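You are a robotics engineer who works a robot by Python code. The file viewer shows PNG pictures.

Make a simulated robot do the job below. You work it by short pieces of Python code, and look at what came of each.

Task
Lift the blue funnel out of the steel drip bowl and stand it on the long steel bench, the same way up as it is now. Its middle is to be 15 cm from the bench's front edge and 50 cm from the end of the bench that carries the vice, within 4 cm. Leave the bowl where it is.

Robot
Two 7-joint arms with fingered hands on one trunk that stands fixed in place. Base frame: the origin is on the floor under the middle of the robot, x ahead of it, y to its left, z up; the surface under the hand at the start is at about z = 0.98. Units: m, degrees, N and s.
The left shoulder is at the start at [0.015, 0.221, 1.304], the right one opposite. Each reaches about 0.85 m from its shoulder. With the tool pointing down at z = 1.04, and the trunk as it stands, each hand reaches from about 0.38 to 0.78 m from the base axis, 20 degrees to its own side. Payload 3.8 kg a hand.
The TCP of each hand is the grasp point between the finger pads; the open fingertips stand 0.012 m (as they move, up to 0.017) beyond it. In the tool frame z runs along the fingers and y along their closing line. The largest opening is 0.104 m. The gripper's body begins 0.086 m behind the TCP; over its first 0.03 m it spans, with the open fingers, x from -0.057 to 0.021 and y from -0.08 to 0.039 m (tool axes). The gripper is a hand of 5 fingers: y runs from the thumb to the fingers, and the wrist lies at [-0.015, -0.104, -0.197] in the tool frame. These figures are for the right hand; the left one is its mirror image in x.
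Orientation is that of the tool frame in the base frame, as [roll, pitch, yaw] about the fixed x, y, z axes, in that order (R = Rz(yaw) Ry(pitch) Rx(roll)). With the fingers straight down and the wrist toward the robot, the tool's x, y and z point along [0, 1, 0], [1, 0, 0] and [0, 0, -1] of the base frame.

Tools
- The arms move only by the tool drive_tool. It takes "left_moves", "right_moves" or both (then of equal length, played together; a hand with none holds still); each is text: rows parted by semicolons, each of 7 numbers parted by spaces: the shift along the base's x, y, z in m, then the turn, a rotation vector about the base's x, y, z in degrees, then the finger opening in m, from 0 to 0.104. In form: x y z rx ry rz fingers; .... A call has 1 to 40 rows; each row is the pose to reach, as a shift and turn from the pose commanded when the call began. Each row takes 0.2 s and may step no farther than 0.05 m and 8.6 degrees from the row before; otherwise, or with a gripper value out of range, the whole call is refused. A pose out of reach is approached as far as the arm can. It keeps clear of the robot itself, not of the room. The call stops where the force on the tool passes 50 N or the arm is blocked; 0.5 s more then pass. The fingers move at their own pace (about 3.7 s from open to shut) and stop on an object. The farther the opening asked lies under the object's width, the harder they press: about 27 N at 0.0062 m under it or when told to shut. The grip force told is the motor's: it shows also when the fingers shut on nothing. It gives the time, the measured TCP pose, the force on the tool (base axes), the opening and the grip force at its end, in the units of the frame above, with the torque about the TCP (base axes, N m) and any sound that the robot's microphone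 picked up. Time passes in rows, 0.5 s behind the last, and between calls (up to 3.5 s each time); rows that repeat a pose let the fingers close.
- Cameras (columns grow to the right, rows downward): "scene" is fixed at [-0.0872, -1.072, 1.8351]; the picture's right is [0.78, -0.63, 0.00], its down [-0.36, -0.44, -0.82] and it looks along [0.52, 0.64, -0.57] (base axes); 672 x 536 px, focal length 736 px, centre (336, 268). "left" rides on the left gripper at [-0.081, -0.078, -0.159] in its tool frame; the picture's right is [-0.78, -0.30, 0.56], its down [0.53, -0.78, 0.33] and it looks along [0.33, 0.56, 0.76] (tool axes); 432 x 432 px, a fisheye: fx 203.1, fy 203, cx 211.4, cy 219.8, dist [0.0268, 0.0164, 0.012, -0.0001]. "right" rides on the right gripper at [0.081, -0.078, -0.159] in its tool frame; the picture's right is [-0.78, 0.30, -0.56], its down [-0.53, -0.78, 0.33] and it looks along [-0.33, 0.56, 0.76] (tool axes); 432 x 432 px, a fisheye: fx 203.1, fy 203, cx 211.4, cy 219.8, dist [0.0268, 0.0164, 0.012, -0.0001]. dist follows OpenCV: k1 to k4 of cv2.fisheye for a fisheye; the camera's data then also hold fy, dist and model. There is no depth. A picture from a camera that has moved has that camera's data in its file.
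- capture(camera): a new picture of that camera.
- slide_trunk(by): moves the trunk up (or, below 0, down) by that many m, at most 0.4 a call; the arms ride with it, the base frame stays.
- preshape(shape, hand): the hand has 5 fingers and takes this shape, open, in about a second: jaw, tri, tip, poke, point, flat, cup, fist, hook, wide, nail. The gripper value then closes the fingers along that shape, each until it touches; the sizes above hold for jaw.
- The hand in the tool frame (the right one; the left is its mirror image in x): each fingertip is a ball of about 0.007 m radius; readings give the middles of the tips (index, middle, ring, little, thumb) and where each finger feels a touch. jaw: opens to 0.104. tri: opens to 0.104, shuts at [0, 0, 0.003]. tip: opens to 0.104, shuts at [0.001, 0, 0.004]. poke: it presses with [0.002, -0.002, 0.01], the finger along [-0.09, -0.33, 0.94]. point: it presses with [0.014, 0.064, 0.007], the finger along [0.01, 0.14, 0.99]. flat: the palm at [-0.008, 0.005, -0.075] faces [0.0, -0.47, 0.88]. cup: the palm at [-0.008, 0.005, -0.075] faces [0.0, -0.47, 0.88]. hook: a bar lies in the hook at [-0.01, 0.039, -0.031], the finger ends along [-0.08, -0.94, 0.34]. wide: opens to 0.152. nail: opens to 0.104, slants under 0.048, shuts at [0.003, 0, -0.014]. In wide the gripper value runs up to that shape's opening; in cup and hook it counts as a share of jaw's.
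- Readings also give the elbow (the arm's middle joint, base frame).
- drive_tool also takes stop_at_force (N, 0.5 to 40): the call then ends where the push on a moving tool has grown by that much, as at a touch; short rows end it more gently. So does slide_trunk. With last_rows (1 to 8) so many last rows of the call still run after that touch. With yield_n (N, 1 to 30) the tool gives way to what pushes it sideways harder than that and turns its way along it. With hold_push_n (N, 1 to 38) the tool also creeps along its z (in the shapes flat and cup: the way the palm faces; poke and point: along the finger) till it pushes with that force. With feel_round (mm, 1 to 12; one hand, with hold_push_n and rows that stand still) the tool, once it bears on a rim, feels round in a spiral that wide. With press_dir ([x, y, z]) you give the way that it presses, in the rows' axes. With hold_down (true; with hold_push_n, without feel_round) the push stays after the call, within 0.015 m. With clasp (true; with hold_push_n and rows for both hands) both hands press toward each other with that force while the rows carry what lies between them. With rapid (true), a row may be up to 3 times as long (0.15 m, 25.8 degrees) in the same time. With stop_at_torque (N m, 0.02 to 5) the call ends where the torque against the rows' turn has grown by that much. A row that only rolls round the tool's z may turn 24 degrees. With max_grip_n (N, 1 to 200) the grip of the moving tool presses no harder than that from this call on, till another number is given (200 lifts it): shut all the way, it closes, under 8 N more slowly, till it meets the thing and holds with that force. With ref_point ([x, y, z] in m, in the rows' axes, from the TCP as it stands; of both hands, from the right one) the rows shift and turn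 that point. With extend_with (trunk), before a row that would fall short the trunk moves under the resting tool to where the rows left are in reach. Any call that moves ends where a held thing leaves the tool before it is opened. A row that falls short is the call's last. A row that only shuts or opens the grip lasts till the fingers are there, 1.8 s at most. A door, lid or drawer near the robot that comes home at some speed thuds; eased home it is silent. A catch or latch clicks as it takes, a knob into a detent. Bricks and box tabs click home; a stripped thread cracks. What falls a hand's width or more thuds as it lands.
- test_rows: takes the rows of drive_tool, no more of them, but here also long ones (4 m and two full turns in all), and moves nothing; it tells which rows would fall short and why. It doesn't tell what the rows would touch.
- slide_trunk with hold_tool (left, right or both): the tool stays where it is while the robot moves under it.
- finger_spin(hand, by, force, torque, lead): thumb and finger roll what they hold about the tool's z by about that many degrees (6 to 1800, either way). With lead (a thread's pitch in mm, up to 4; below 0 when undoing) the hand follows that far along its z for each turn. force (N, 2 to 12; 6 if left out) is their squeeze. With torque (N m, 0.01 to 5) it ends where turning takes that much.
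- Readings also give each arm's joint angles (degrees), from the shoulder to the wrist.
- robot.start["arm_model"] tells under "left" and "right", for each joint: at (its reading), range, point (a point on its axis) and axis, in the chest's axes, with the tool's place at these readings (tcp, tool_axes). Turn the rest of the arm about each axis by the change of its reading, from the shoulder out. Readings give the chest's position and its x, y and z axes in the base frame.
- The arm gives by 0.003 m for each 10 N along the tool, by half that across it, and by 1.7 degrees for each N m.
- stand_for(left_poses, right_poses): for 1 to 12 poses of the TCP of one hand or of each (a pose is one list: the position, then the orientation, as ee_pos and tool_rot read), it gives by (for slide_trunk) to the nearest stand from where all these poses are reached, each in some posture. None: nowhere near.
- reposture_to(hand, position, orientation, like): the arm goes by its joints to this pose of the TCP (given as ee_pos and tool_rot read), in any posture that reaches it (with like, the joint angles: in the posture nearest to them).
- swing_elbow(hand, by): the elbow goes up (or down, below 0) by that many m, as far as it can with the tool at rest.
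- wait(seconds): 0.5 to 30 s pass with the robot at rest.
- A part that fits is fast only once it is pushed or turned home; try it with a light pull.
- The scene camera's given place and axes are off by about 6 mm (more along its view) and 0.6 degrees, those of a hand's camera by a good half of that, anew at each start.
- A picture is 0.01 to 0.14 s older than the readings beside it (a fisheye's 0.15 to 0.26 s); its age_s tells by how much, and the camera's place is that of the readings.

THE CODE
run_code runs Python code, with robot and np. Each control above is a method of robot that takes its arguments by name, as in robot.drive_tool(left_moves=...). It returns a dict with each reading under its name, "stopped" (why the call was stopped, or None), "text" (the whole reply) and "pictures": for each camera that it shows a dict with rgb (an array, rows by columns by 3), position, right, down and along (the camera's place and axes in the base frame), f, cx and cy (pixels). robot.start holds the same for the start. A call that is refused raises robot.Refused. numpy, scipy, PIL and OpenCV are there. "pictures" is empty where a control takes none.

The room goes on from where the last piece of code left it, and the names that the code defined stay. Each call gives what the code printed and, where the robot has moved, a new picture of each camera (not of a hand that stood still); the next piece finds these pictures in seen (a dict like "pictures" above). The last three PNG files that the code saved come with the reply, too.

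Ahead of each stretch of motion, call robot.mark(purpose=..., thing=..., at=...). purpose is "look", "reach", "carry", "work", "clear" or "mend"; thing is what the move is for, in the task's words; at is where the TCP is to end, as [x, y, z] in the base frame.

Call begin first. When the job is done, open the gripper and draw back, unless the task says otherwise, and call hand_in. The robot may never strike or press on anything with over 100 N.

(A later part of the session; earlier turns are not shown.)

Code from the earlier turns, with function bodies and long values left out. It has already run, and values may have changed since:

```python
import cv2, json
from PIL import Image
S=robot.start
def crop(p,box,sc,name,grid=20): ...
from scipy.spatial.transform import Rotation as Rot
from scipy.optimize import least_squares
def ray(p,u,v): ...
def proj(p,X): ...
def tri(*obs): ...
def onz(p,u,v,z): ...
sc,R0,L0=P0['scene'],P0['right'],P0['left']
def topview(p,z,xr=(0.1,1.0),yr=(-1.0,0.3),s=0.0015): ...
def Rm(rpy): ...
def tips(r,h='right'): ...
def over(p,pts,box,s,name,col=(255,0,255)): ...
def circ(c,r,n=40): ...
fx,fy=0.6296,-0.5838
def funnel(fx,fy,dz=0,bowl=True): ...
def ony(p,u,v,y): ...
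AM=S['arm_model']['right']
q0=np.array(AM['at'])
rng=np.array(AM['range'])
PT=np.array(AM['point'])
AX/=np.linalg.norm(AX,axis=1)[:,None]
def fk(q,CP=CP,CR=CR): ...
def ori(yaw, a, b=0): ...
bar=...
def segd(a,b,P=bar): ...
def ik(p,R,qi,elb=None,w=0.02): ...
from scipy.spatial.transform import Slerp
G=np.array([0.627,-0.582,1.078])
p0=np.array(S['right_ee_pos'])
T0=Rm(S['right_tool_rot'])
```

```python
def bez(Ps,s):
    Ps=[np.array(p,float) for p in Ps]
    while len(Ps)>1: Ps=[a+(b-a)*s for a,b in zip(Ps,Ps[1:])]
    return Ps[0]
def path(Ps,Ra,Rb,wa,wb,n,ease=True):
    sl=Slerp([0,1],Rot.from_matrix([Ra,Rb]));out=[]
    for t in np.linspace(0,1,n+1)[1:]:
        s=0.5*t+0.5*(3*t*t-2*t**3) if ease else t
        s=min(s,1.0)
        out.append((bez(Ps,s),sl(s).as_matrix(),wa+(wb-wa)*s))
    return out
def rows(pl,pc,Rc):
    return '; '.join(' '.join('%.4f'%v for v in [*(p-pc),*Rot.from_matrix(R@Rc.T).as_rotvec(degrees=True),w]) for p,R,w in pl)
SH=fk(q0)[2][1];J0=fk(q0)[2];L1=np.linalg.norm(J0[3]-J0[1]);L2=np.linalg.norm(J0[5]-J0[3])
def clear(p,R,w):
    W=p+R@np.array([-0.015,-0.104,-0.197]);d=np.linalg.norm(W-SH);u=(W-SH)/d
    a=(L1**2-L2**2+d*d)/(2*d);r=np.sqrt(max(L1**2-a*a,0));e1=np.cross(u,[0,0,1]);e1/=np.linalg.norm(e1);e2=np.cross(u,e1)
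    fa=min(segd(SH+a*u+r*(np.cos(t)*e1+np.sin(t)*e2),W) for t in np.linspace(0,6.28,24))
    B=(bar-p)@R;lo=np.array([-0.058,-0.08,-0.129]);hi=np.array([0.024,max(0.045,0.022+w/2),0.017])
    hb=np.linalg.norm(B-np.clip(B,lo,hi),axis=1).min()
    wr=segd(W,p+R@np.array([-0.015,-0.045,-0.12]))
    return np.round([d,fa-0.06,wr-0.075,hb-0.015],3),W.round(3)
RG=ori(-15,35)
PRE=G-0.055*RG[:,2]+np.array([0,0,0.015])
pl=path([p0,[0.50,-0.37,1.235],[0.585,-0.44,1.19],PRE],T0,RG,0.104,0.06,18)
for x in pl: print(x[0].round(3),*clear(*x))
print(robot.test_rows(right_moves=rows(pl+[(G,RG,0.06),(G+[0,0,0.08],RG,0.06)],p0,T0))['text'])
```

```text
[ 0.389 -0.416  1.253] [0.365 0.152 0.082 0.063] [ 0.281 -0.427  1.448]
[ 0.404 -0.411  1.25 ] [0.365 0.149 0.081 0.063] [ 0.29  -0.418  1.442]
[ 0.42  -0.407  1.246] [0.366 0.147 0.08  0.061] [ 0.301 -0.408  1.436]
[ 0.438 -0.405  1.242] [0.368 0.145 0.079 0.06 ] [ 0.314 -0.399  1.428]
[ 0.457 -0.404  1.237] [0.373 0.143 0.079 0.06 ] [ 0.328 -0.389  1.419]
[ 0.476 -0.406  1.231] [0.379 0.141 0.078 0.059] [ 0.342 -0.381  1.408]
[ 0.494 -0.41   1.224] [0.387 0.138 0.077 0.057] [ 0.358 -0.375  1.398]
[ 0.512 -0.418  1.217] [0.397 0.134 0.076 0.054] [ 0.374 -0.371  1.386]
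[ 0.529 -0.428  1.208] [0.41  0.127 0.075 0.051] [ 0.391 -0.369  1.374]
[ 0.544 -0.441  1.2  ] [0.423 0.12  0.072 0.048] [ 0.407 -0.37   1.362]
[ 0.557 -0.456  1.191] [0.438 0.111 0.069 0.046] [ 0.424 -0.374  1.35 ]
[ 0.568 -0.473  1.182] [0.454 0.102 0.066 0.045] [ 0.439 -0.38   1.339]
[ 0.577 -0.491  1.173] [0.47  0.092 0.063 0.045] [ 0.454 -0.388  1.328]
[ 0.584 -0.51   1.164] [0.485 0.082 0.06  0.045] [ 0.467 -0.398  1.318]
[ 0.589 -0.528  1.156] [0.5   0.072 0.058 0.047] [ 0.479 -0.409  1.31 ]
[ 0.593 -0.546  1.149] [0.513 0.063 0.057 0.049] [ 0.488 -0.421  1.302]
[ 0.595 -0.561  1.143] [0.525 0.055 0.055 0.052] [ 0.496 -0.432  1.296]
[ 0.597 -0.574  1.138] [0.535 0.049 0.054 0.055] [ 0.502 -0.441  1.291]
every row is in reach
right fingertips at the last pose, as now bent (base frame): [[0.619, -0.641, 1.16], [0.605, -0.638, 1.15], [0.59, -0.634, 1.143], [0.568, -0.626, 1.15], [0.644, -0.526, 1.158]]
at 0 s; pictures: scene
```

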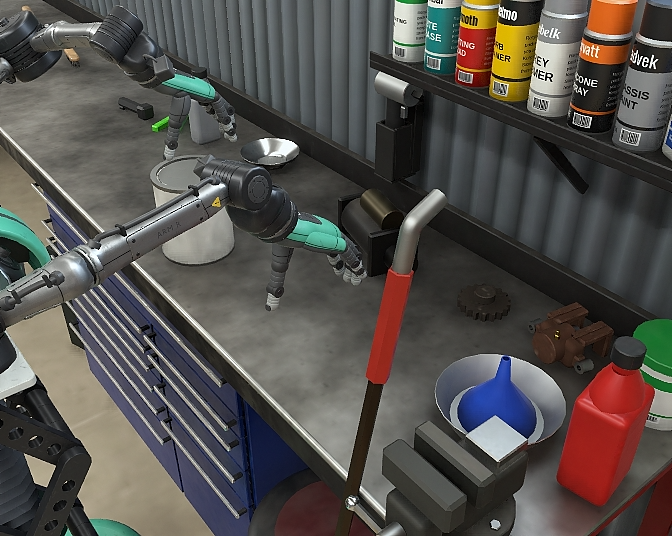

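```python
robot.mark(purpose="reach",thing="blue funnel",at=G.tolist())
r1=robot.drive_tool(right_moves=rows(pl,p0,T0))
pc,Rc=PRE.copy(),RG.copy()
print(r1['text'])
```

```text
clock: 4.2
left_ee_pos: [0.4268, -0.0598, 1.316]
left_tool_rot: [-180.0, 0.0, 90.1]
left_wrist_force: [-0.3, -0.2, 0.7]
left_ft_torque: [-0.01, -0.01, 0.02]
left_grip_width: 0.1039
left_gripper_force: 0.0
left_shape: jaw
left_fingertips: [[-0.0062, 0.0577, 0.0031], [0.0103, 0.0591, 0.0034], [0.0285, 0.0608, -0.0003], [0.0424, 0.0572, -0.0187], [-0.0002, -0.0588, 0.0019]]
left_joint angles: [114.7, 15.3, -79.0, 97.0, -102.1, 98.7, -100.5]
left_elbow: [0.2771, 0.2685, 1.4252]
right_ee_pos: [0.5962, -0.5754, 1.1387]
right_tool_rot: [179.9, -35.0, -15.1]
right_wrist_force: [-0.5, 0.4, 0.5]
right_ft_torque: [0.01, 0.02, -0.01]
right_grip_width: 0.0594
right_gripper_force: 0.1
right_shape: jaw
right_fingertips: [[0.0062, 0.0373, 0.004], [-0.0113, 0.0371, 0.0036], [-0.0275, 0.0383, -0.0001], [-0.0436, 0.0401, -0.0121], [0.0003, -0.0378, 0.0024]]
right_joint angles: [-49.9, 134.7, 18.9, 72.8, 75.1, -57.7, 146.8]
right_elbow: [0.1966, -0.4219, 1.417]
right joints allow a turn about the tool's z of: [50.0, -100.0]
trunk travel left (down, up): [-0.375, 0.082]
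chest position: [-0.0245, -0.0007, 1.3051]
chest axes: [[0.9998, 0.0, -0.0191], [0.0, 1.0, 0.0002], [0.0191, -0.0002, 0.9998]]
at 4 s; pictures: scene, right
```

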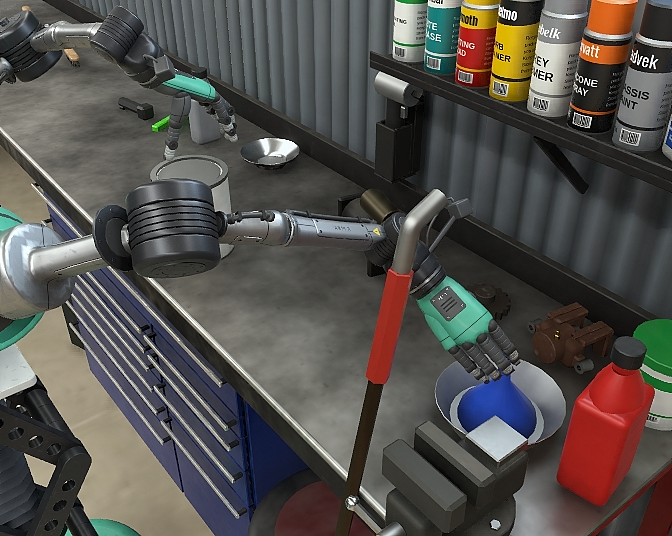

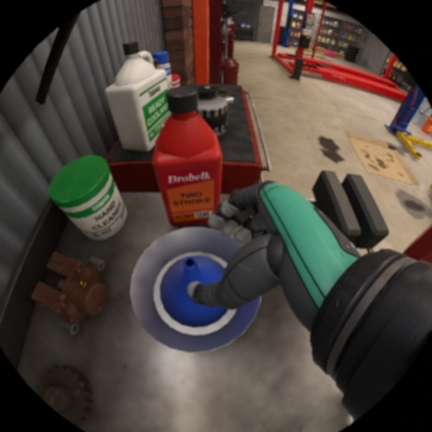

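```python
R1=seen['right'];S1=seen['scene']
print({a:b for a,b in R1.items() if a!='rgb'})
over(R1,np.vstack([funnel(fx,fy),tips(r1)]),(120,190,280,360),6,'a.png')
crop(R1,(20,70,300,420),3,'b.png')
over(S1,tips(r1),(420,300,560,420),7,'c.png')
Image.fromarray(topview(R1,0.98)).save('b2.png')
```

```text
{'position': array([ 0.5937, -0.4937,  1.3133]), 'right': array([-0.9992, -0.0374,  0.0116]), 'down': array([-0.0371,  0.8144, -0.5792]), 'along': array([ 0.0122, -0.5792, -0.8151]), 'f': 203.1, 'cx': 211.4, 'cy': 219.8, 'fy': 203.0, 'dist': array([ 0.0268,  0.0164,  0.012 , -0.0001]), 'model': 'fisheye', 'age_s': 0.214}
at 4 s; pictures: b.png, c.png, b2.png
```

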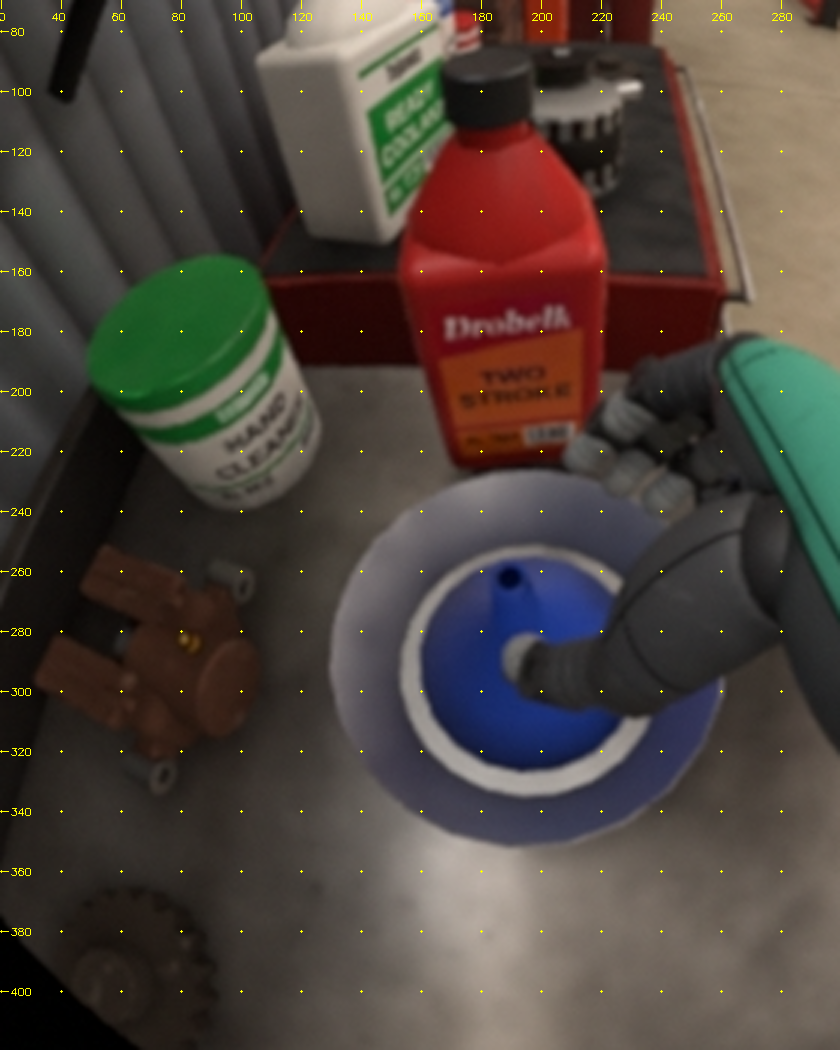

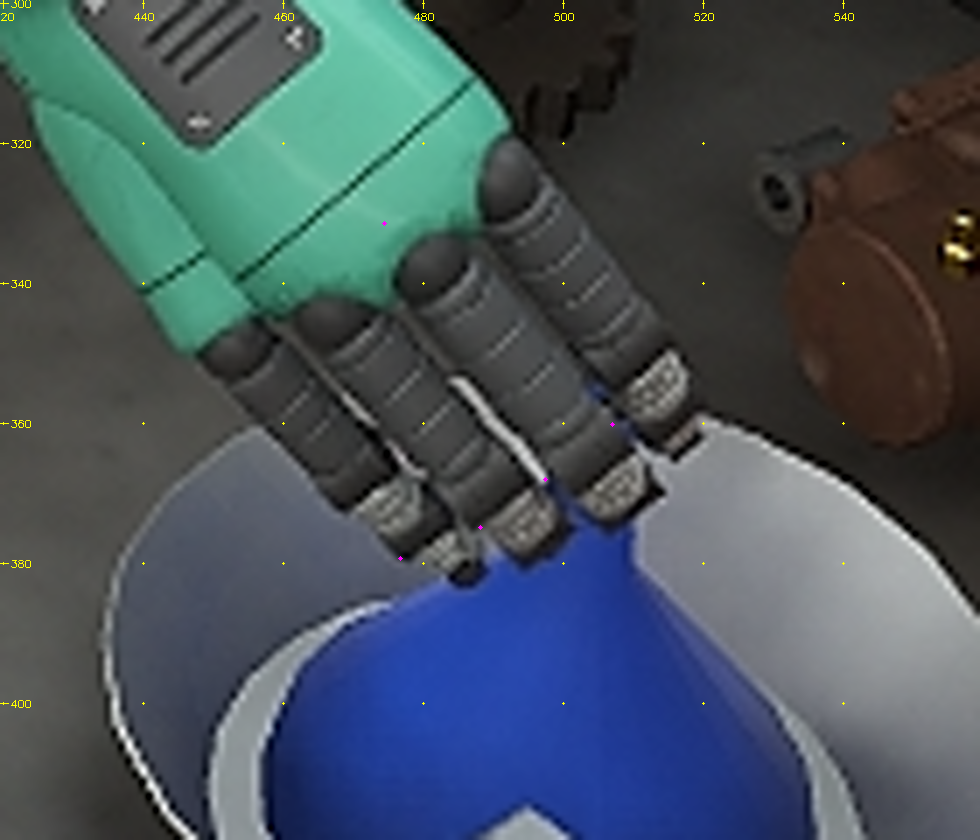

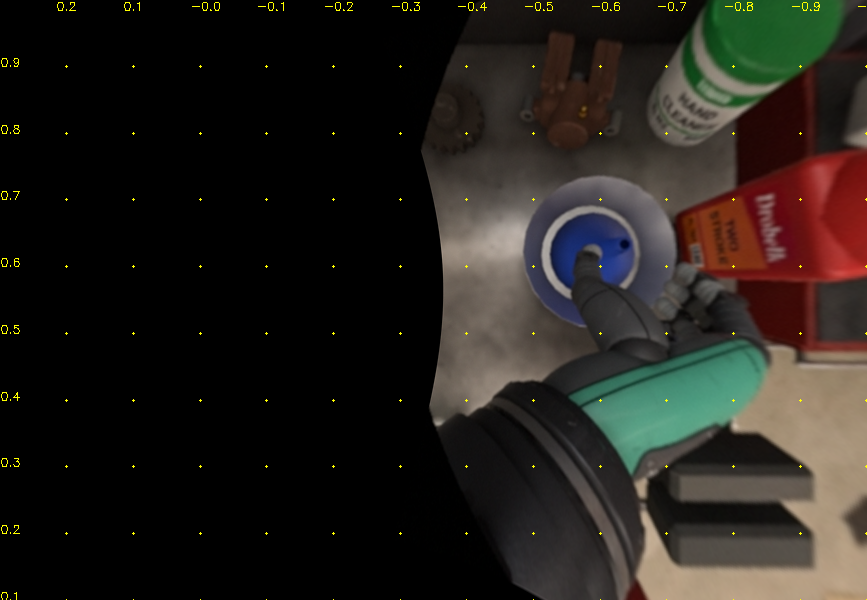

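View /workdir/runs/start0/a.png

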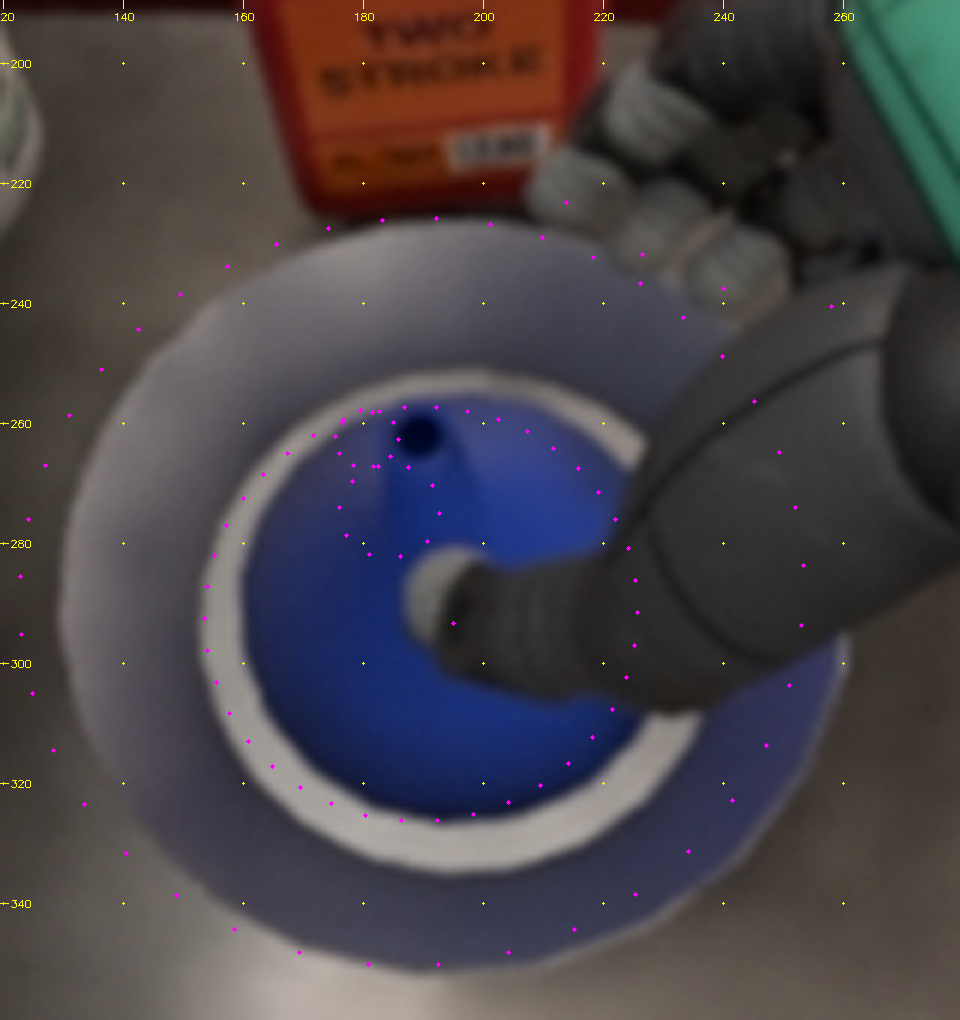

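```python
def adj(p,x):
    M=np.stack([p['right'],p['down'],p['along']],1);q=dict(p)
    q['position']=p['position']+M@x[:3];M2=M@Rot.from_rotvec(x[3:6]).as_matrix()
    q['right'],q['down'],q['along']=M2.T;return q
V={'s':(sc,0),'l':(L0,1),'r0':(R0,2),'r1':(R1,2)}
obs={'tip':{'s':(505.3,357.8),'l':(408.3,82),'r1':(189.2,262)},
'nip':{'s':(556.5,333),'l':(352.5,79),'r0':(246,172),'r1':(82.5,283)},
'gear':{'s':(484.5,291),'l':(305.5,112),'r1':(55,397.5)},
'pin':{'s':(530.7,326.7),'l':(332,96.5),'r0':(223,161),'r1':(73.5,328)},
'pin2':{'s':(578.3,367),'l':(363,81.8),'r1':(101,264)},
'bend':{'s':(410,226),'r0':(394,233)},
'ball':{'s':(351.5,502),'r0':(211,339)},
'cap':{'s':(629.5,346),'r1':(181.5,91)},
'base':{'s':(496.3,416),'l':(402.5,117.5),'r1':(195.5,290.7),'r0':(227,227)}}
known=[('s',tips(S)[4],(271,304.5)),('s',tips(S)[2],(355,280)),('s',tips(S)[1],(347.5,276.5)),('s',tips(S)[0],(339,270.5)),
('s',tips(S,'left')[4],(167.5,155.5)),('s',tips(S,'left')[0],(232.5,138)),('s',tips(r1)[3],(484.5,378)),('s',tips(r1)[0],(514.5,359.5)),
('r1',tips(r1)[0],(214.5,221.5)),('r1',tips(r1)[4],(195,290)),('r1',tips(r1)[1],(227.5,229))]
names=list(obs);X0=np.array([tri(*[(V[k][0],*uv) for k,uv in obs[n].items()])[0] for n in names])
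def res(x):
    C={k:adj(p,x[6*i:6*i+6]) for k,(p,i) in V.items()};X=x[18:].reshape(-1,3);e=[]
    for n,P in zip(names,X):
        for k,uv in obs[n].items(): e+=list((proj(C[k],P)-uv)/(2.5 if n in('bend',) else 1.5 if n in ('base','gear') else 0.7))
    for k,P,uv in known: e+=list((proj(C[k],P)-uv)/1.5)
    e+=list(x[:3]/0.006)+list(x[3:6]/0.01)+list(x[6:9]/0.003)+list(x[9:12]/0.006)+list(x[12:15]/0.003)+list(x[15:18]/0.006)
    return np.array(e)
so=least_squares(res,np.r_[np.zeros(18),X0.ravel()],loss='soft_l1');cx_=so.x[:18].reshape(3,6)
print(cx_.round(4),np.sqrt(np.mean(so.fun**2)))
PX=dict(zip(names,so.x[18:].reshape(-1,3)))
for n in names: print(n,PX[n].round(4))
C={k:adj(p,cx_[i]) for k,(p,i) in V.items()}
for z in (0.97,0.975,0.98):
    print(z,'end',[onz(C['s'],u,v,z)[1] for u,v in [(587,535),(620,505),(671,458)]],[onz(C['r1'],u,v,z)[1] for u,v in [(140,191.5),(225,193.5)]])
    print('  front',[onz(C['s'],u,v,z)[0] for u,v in [(240,374),(300,436),(380,520)]],[onz(C['r0'],u,v,z)[0] for u,v in [(60,240),(120,277),(180,307)]],[onz(C['l'],u,v,z)[0] for u,v in [(420,233),(380,259.5),(340,284)]])
fx,fy,ft=PX['tip']
over(C['s'],funnel(fx,fy,ft-1.1005),(420,340,580,460),6,'a.png')
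over(C['l'],funnel(fx,fy,ft-1.1005),(350,70,432,150),10,'b.png')
over(C['r1'],funnel(fx,fy,ft-1.1005),(120,190,280,360),6,'c.png')
```

```text
[[-0.0011 -0.0017 -0.0006 -0.0037 -0.0089 -0.0022]
 [ 0.0014 -0.     -0.0003  0.0009  0.0045  0.004 ]
 [ 0.0009  0.0008 -0.004  -0.0079 -0.0074  0.0022]] 0.3945187909625003
tip [ 0.6203 -0.5799  1.1035]
nip [ 0.7897 -0.5537  1.0462]
gear [ 0.817  -0.3725  1.0152]
pin [ 0.8176 -0.4845  1.0014]
pin2 [ 0.7935 -0.6039  1.0038]
bend [ 0.4315 -0.5521  1.3931]
ball [ 0.3088 -0.5997  1.0406]
cap [ 0.6395 -0.7456  1.2276]
base [ 0.6204 -0.5809  0.9819]
0.97 end [np.float64(-0.7985), np.float64(-0.7978), np.float64(-0.7958)] [np.float64(-0.8084), np.float64(-0.8077)]
  front [np.float64(0.362), np.float64(0.3595), np.float64(0.3554)] [np.float64(0.3604), np.float64(0.3591), np.float64(0.3583)] [np.float64(0.359), np.float64(0.363), np.float64(0.3643)]
0.975 end [np.float64(-0.8001), np.float64(-0.7994), np.float64(-0.7974)] [np.float64(-0.8038), np.float64(-0.8031)]
  front [np.float64(0.3594), np.float64(0.3569), np.float64(0.3529)] [np.float64(0.3597), np.float64(0.3584), np.float64(0.3576)] [np.float64(0.3589), np.float64(0.3629), np.float64(0.3642)]
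0.98 end [np.float64(-0.8017), np.float64(-0.8009), np.float64(-0.799)] [np.float64(-0.7992), np.float64(-0.7985)]
  front [np.float64(0.3568), np.float64(0.3544), np.float64(0.3503)] [np.float64(0.3589), np.float64(0.3577), np.float64(0.3569)] [np.float64(0.3588), np.float64(0.3627), np.float64(0.364)]
at 4 s; pictures: a.png, b.png, c.png
```

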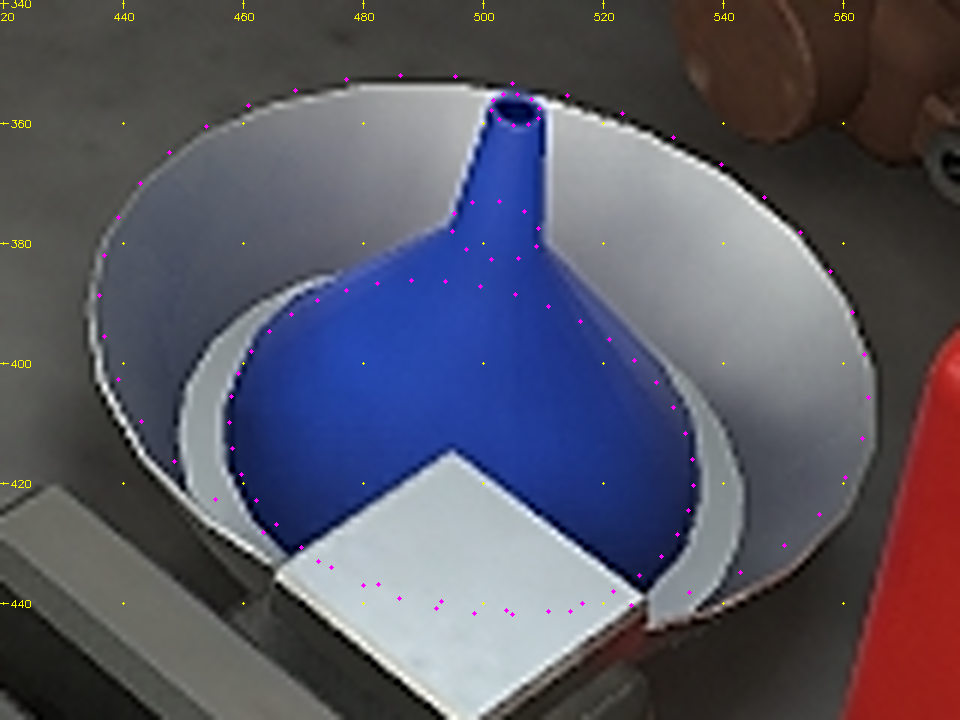

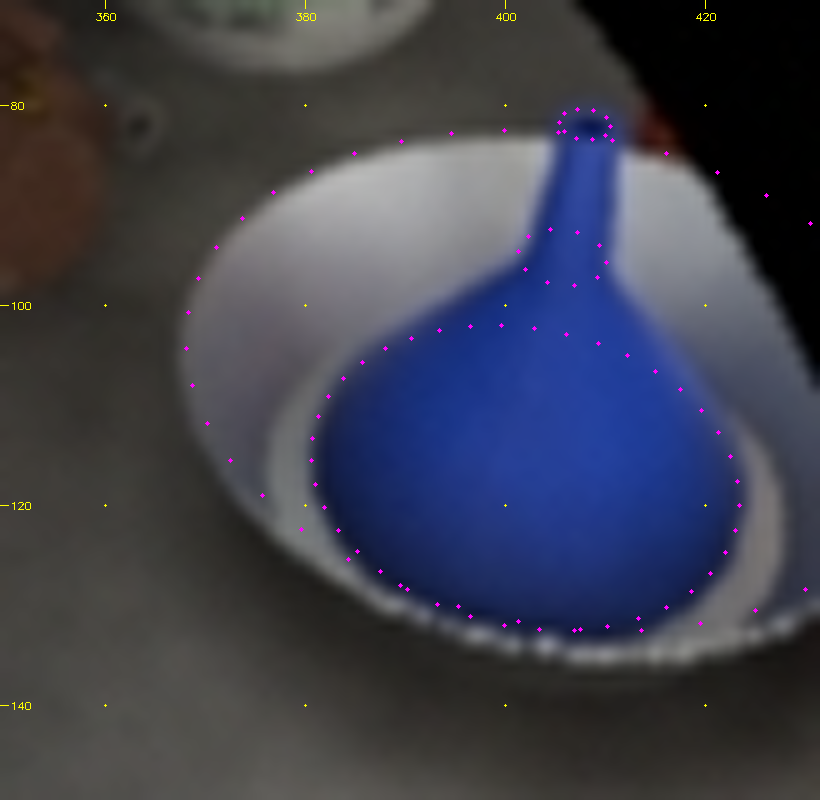

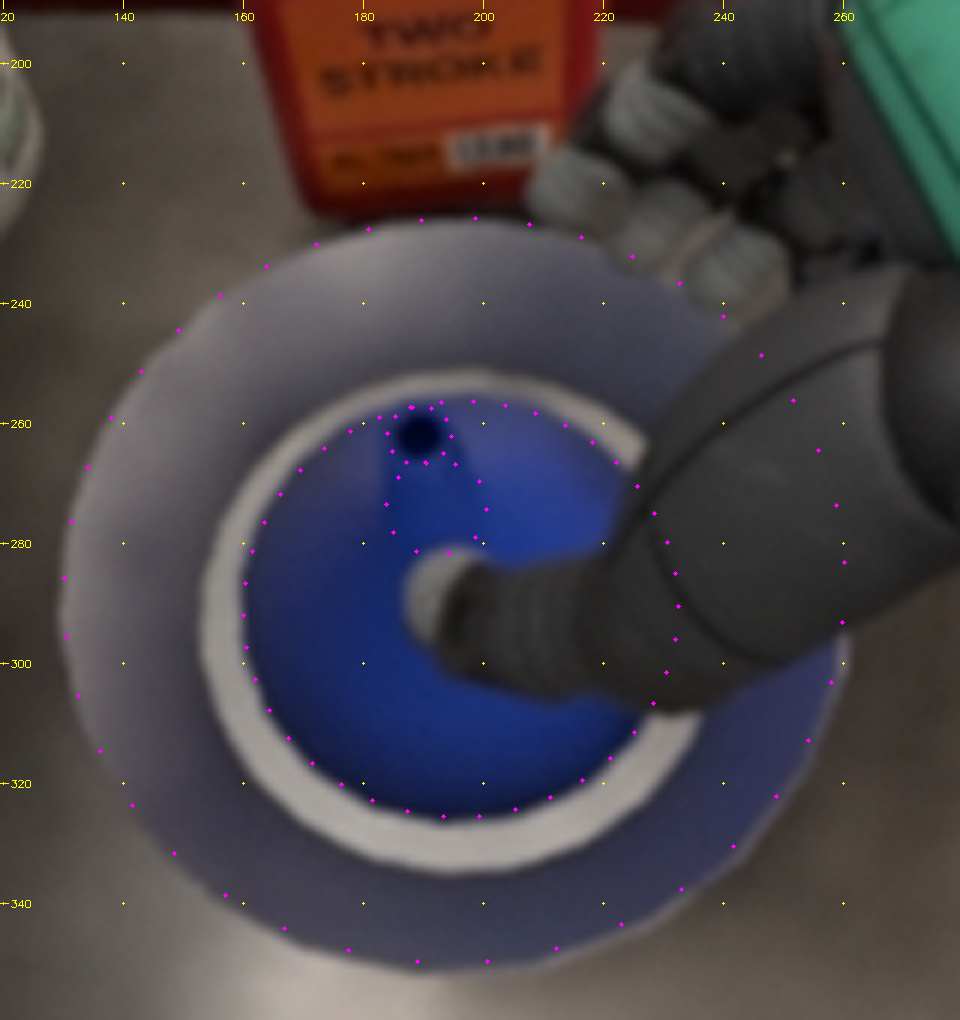

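```python
bar+=np.array([-0.007,0.005,0])
G=np.array([0.6222,-0.5795,1.078])
pl=path([pc,G+[-0.008,0.002,0.025],G],Rc,RG,0.06,0.038,6)
print(clear(G,RG,0.04))
robot.mark(purpose="reach",thing="blue funnel",at=G.tolist())
r2=robot.drive_tool(right_moves=rows(pl,pc,Rc));pc=G.copy()
def show(r): print('\n'.join(l for l in r['text'].split('\n') if not l.startswith(('left','chest','trunk'))),r['stopped'])
show(r2)
R2=adj(robot.capture(camera='right')['pictures']['right'],cx_[2])
over(R2,np.vstack([np.linspace([fx,fy,1.062],[fx,fy,ft],5),tips(r2)]),(150,190,290,330),7,'a.png')
print((np.array([fx,fy,1.078])-r2['right_ee_pos'])@Rm(r2['right_tool_rot']))
```

```text
(array([0.565, 0.046, 0.087, 0.1  ]), array([ 0.528, -0.447,  1.231]))
clock: 5.7
right_ee_pos: [0.6221, -0.5797, 1.0769]
right_tool_rot: [179.9, -35.0, -15.0]
right_wrist_force: [0.3, -0.7, 0.2]
right_ft_torque: [0.0, -0.03, 0.03]
right_grip_width: 0.0358
right_gripper_force: 0.0
right_shape: jaw
right_fingertips: [[0.006, 0.0256, 0.0042], [-0.0113, 0.0258, 0.0042], [-0.0271, 0.027, -0.0003], [-0.0428, 0.0292, -0.0119], [-0.0005, -0.026, 0.0033]]
right_joint angles: [-64.7, 139.1, 22.7, 60.7, 77.2, -52.0, 147.8]
right_elbow: [0.2379, -0.4024, 1.3729]
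right joints allow a turn about the tool's z of: [10.0, -90.0] None
[-0.00078841  0.00067331 -0.00189373]
at 6 s; pictures: scene, right, a.png
```

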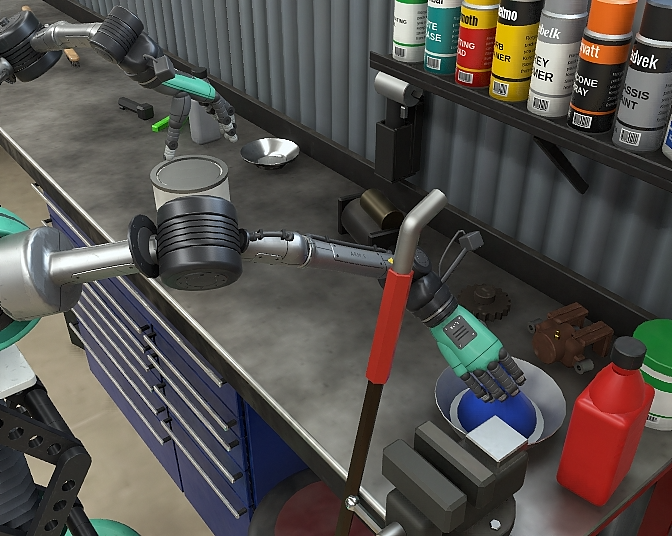

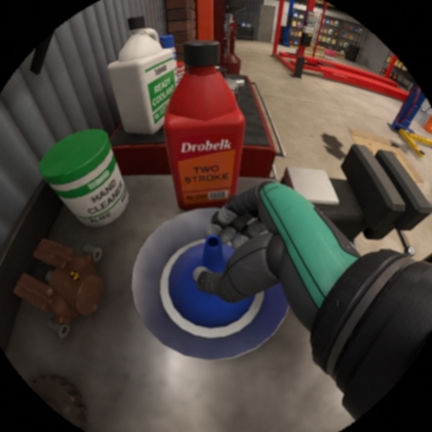

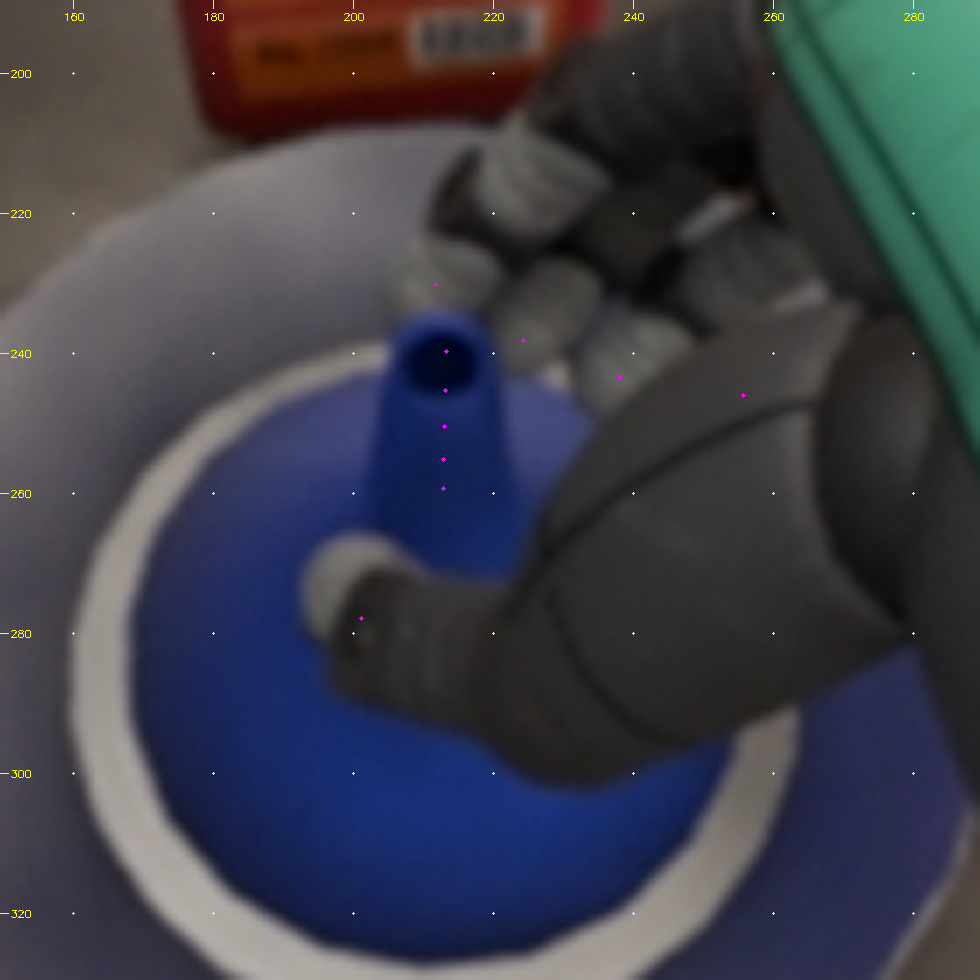

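```python
robot.mark(purpose="reach",thing="blue funnel",at=G.tolist())
r3=robot.drive_tool(right_moves="0 0 0 0 0 0 0.006",max_grip_n=12)
show(r3)
R3=adj(robot.capture(camera='right')['pictures']['right'],cx_[2])
over(R3,np.vstack([funnel(fx,fy,0.003),tips(r3)]),(150,190,290,330),7,'a.png')
```

```text
clock: 7.0
right_ee_pos: [0.6217, -0.5801, 1.0767]
right_tool_rot: [179.8, -35.0, -14.9]
right_wrist_force: [0.1, -0.2, -0.2]
right_mean force: [-0.02, 0.1, 0.29]
right_ft_torque: [-0.06, -0.01, 0.05]
right_grip_width: 0.0145
right_gripper_force: 8.2
right_shape: jaw
right_fingertips: [[0.0065, 0.0125, 0.0042], [-0.0113, 0.0164, 0.0039], [-0.0278, 0.01, 0.0004], [-0.0435, 0.0119, -0.0126], [0.0004, -0.0136, 0.0036]]
right_touch: [[0.0031, 0.0081, 0.0019], [-0.0098, 0.0109, 0.0049], -, -, [-0.0003, -0.0087, 0.0028]]
right_joint angles: [-64.7, 139.1, 22.7, 60.7, 77.2, -52.0, 147.8]
right_elbow: [0.2379, -0.4024, 1.3729]
right joints allow a turn about the tool's z of: [10.0, -90.0] None
at 7 s; pictures: scene, right, a.png
```

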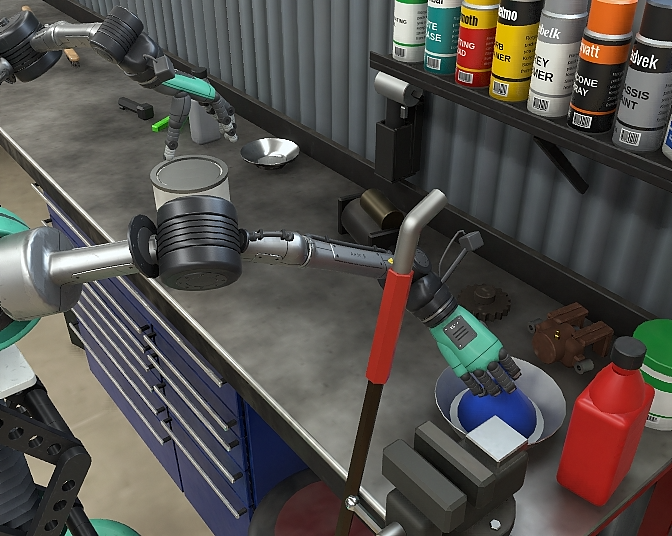

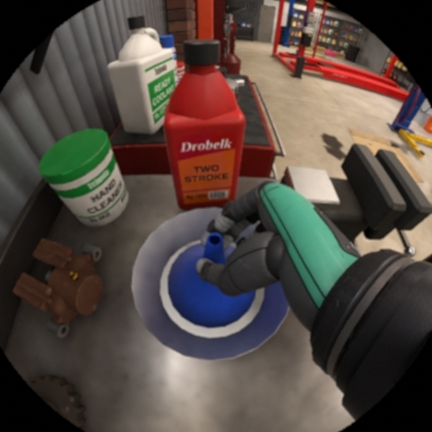

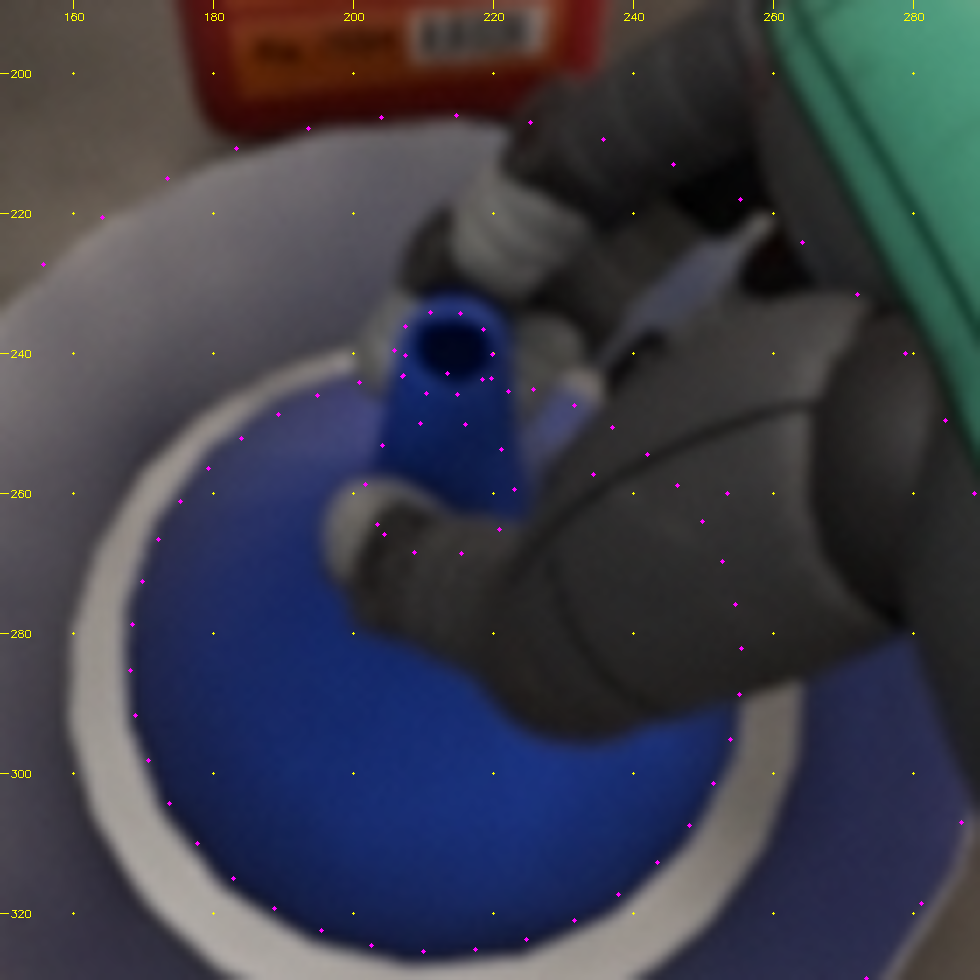

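```python
GOAL=np.array([0.511,-0.30,1.076])
robot.mark(purpose="carry",thing="blue funnel",at=GOAL.tolist())
UP=G+[-0.003,0.008,0.085]
pl=path([G,G+[0,0,0.025],G+[0,0,0.06],UP],RG,RG,0.006,0.006,6)
r4=robot.drive_tool(right_moves=rows(pl,pc,Rc));pc=UP.copy()
show(r4)
R4=adj(robot.capture(camera='right')['pictures']['right'],cx_[2])
d=np.array(r4['right_ee_pos'])-r3['right_ee_pos']
over(R4,np.vstack([funnel(fx,fy,0.003,False)+d,tips(r4)]),(150,190,290,340),7,'a.png')
```

```text
clock: 8.7
right_ee_pos: [0.6197, -0.5718, 1.1634]
right_tool_rot: [179.9, -35.0, -15.0]
right_wrist_force: [-0.6, 0.4, 0.1]
right_ft_torque: [-0.01, 0.03, -0.04]
right_grip_width: 0.015
right_gripper_force: 8.3
right_shape: jaw
right_fingertips: [[0.0065, 0.0125, 0.0042], [-0.0113, 0.0164, 0.0039], [-0.0281, 0.0097, -0.0003], [-0.0435, 0.0119, -0.0126], [0.0005, -0.014, 0.0019]]
right_touch: [[0.0017, 0.0073, 0.0016], [-0.0096, 0.0119, 0.0051], -, -, [-0.0007, -0.0092, 0.0023]]
right_joint angles: [-52.5, 138.2, 21.7, 65.2, 80.2, -58.5, 140.9]
right_elbow: [0.2152, -0.4116, 1.4147]
right joints allow a turn about the tool's z of: [30.0, -150.0] None
at 9 s; pictures: scene, right, a.png
```

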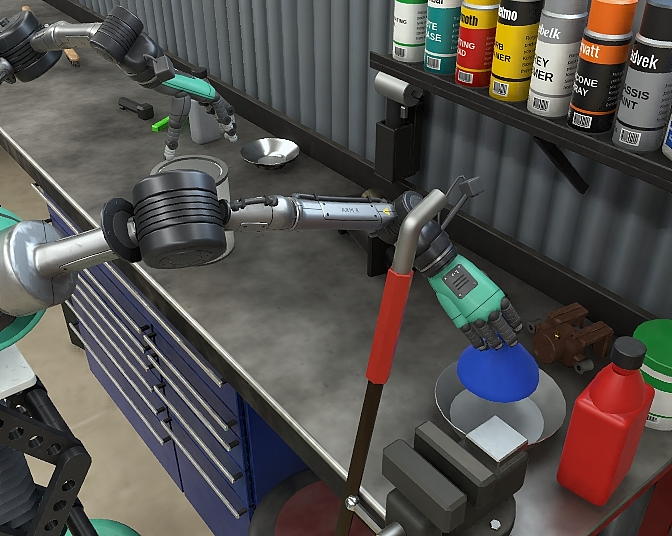

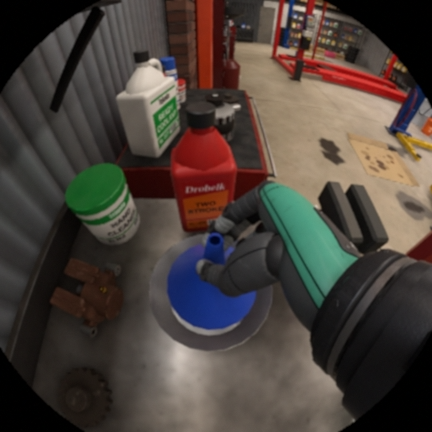

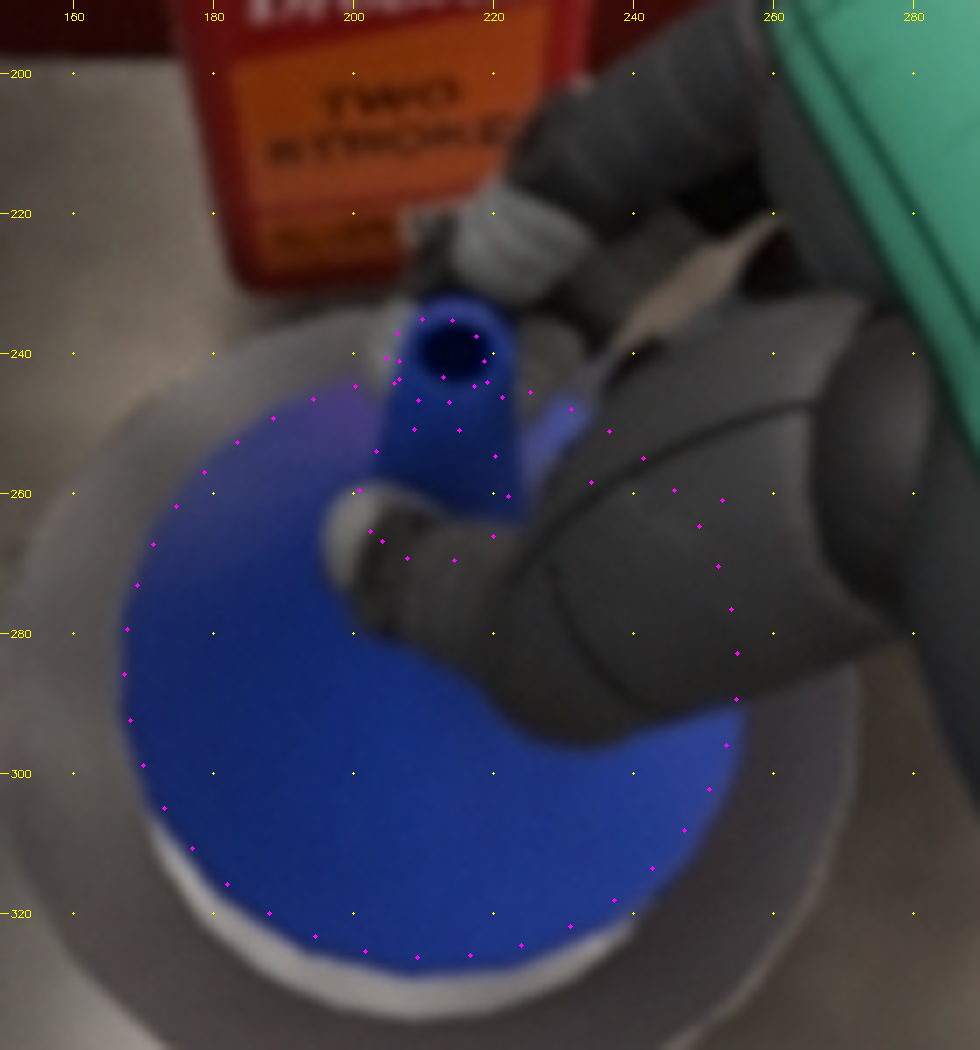

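```python
RP=ori(25,35)
AB=GOAL+[0,0,0.012]
pl=path([UP,[0.60,-0.44,1.175],[0.515,-0.30,1.18],AB],RG,RP,0.006,0.006,14)
q=np.array(r4['right_joint angles'])
for x in pl:
    q,e=ik(x[0],x[1],q)
    print(x[0].round(3),*clear(*x),'bowl d %.3f bottom %.3f'%(np.hypot(x[0][0]-fx,x[0][1]-fy),x[0][2]-0.096),q.round(0),fk(q)[2][3].round(2))
print(robot.test_rows(right_moves=rows(pl+[(GOAL-[0,0,0.01],RP,0.006)],pc,Rc))['text'])
```

```text
[ 0.616 -0.555  1.165] [0.543 0.057 0.077 0.073] [ 0.518 -0.425  1.317] bowl d 0.026 bottom 1.069 [-50. 138.  21.  70.  79. -59. 143.] [ 0.21 -0.41  1.42]
[ 0.612 -0.532  1.166] [0.527 0.068 0.08  0.067] [ 0.509 -0.406  1.319] bowl d 0.048 bottom 1.070 [-47. 138.  20.  75.  77. -59. 145.] [ 0.2  -0.41  1.43]
[ 0.605 -0.506  1.168] [0.508 0.082 0.086 0.063] [ 0.496 -0.385  1.321] bowl d 0.076 bottom 1.072 [-44. 137.  20.  82.  75. -60. 147.] [ 0.19 -0.41  1.44]
[ 0.596 -0.477  1.169] [0.486 0.098 0.095 0.065] [ 0.481 -0.361  1.322] bowl d 0.106 bottom 1.073 [-40. 137.  19.  88.  72. -61. 150.] [ 0.18 -0.41  1.45]
[ 0.585 -0.446  1.169] [0.463 0.115 0.108 0.073] [ 0.463 -0.338  1.322] bowl d 0.139 bottom 1.073 [-37. 137.  19.  95.  70. -61. 152.] [ 0.17 -0.42  1.46]
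[ 0.572 -0.415  1.168] [0.44  0.131 0.123 0.087] [ 0.445 -0.315  1.321] bowl d 0.171 bottom 1.072 [-35. 136.  19. 101.  68. -62. 154.] [ 0.17 -0.42  1.46]
[ 0.559 -0.386  1.164] [0.417 0.145 0.14  0.103] [ 0.426 -0.294  1.317] bowl d 0.203 bottom 1.068 [-33. 136.  19. 107.  66. -62. 156.] [ 0.16 -0.42  1.47]
[ 0.547 -0.361  1.159] [0.396 0.157 0.156 0.118] [ 0.407 -0.276  1.311] bowl d 0.231 bottom 1.063 [-32. 136.  19. 112.  64. -62. 158.] [ 0.16 -0.42  1.47]
[ 0.535 -0.339  1.15 ] [0.378 0.166 0.169 0.131] [ 0.391 -0.264  1.303] bowl d 0.255 bottom 1.054 [-31. 136.  19. 116.  61. -62. 160.] [ 0.15 -0.42  1.47]
[ 0.526 -0.322  1.139] [0.364 0.172 0.179 0.141] [ 0.378 -0.255  1.292] bowl d 0.274 bottom 1.043 [-32. 135.  19. 120.  58. -61. 162.] [ 0.15 -0.42  1.47]
[ 0.519 -0.311  1.126] [0.354 0.177 0.185 0.147] [ 0.367 -0.252  1.279] bowl d 0.287 bottom 1.030 [-33. 135.  19. 122.  54. -60. 163.] [ 0.16 -0.42  1.47]
[ 0.514 -0.304  1.113] [0.348 0.18  0.187 0.15 ] [ 0.36  -0.252  1.265] bowl d 0.296 bottom 1.017 [-34. 134.  18. 123.  50. -58. 165.] [ 0.16 -0.43  1.46]
[ 0.512 -0.301  1.099] [0.346 0.18  0.187 0.15 ] [ 0.356 -0.255  1.252] bowl d 0.299 bottom 1.003 [-35. 133.  17. 124.  46. -57. 165.] [ 0.16 -0.43  1.45]
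[ 0.511 -0.3    1.088] [0.346 0.179 0.185 0.149] [ 0.354 -0.259  1.241] bowl d 0.300 bottom 0.992 [-37. 133.  17. 124.  43. -56. 166.] [ 0.16 -0.43  1.45]
every row is in reach
right fingertips at the last pose, as now bent (base frame): [[0.523, -0.309, 1.067], [0.512, -0.318, 1.058], [0.494, -0.319, 1.051], [0.478, -0.329, 1.052], [0.506, -0.288, 1.066]]
at 9 s; pictures: scene
```

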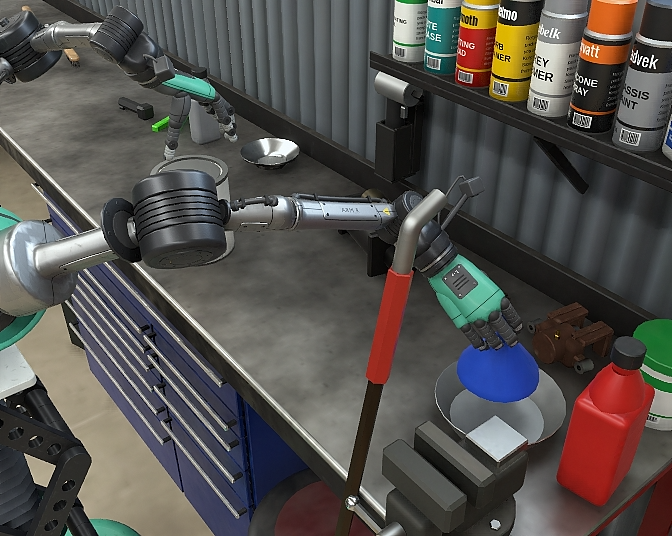

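```python
RP=ori(35,35)
pl=path([UP,[0.61,-0.44,1.175],[0.52,-0.30,1.18],AB],RG,RP,0.006,0.006,14)
mc=min(clear(*x)[0][1:].min() for x in pl);print(mc)
t=robot.test_rows(right_moves=rows(pl+[(GOAL-[0,0,0.01],RP,0.006)],pc,Rc))['text']
assert mc>0.045 and t.startswith('every row'),t
robot.mark(purpose="carry",thing="blue funnel",at=GOAL.tolist())
r5=robot.drive_tool(right_moves=rows(pl,pc,Rc));pc,Rc=AB.copy(),RP.copy()
show(r5)
if not r5['stopped']:
    r6=robot.drive_tool(right_moves='; '.join('0 0 %.4f 0 0 0 0.006'%-z for z in (0.004,0.008,0.011,0.013,0.015,0.017,0.019,0.021)),stop_at_force=2)
    show(r6)
```

```text
0.056
clock: 12.1
right_ee_pos: [0.5105, -0.3008, 1.089]
right_tool_rot: [-179.7, -35.1, 35.0]
right_wrist_force: [0.1, 1.2, -0.1]
right_ft_torque: [0.03, 0.0, 0.04]
right_grip_width: 0.0165
right_gripper_force: 8.5
right_shape: jaw
right_fingertips: [[0.0068, 0.0114, 0.0026], [-0.0108, 0.0166, 0.0048], [-0.0281, 0.0097, -0.0003], [-0.0435, 0.0119, -0.0126], [-0.0004, -0.0141, 0.0018]]
right_touch: [[0.0028, 0.0075, 0.0026], [-0.0104, 0.012, 0.0045], -, -, [-0.0015, -0.0082, 0.0023]]
right_joint angles: [-34.7, 121.8, 15.9, 124.0, 38.2, -49.5, 151.9]
right_elbow: [0.1326, -0.4646, 1.4158]
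right joints allow a turn about the tool's z of: [120.0, -70.0] None
clock: 14.1
right_ee_pos: [0.5122, -0.3016, 1.0729]
right_tool_rot: [-180.0, -34.9, 35.1]
right_wrist_force: [0.3, -0.5, 1.1]
right_ft_torque: [-0.03, -0.02, 0.01]
right_grip_width: 0.0147
right_gripper_force: 9.7
right_shape: jaw
right_fingertips: [[0.0063, 0.0124, 0.0027], [-0.0108, 0.0158, 0.0041], [-0.0271, 0.008, -0.0007], [-0.0435, 0.0119, -0.0126], [-0.0006, -0.0142, 0.0033]]
right_touch: [[0.0024, 0.0075, 0.0029], [-0.01, 0.0122, 0.005], -, -, [-0.0012, -0.0089, 0.0021]]
right_joint angles: [-40.2, 119.7, 19.5, 123.0, 35.2, -50.9, 152.0]
right_elbow: [0.1414, -0.4732, 1.4005]
right joints allow a turn about the tool's z of: [130.0, -70.0]
stopped in row 7 (right hand): the force on the tool changed by as much as was asked; the commanded pose now lies on the row's line, as far along as the tool got stopped in row 7 (right hand): the force on the tool changed by as much as was asked; the commanded pose now lies on the row's line, as far along as the tool got
at 14 s; pictures: scene, right
```

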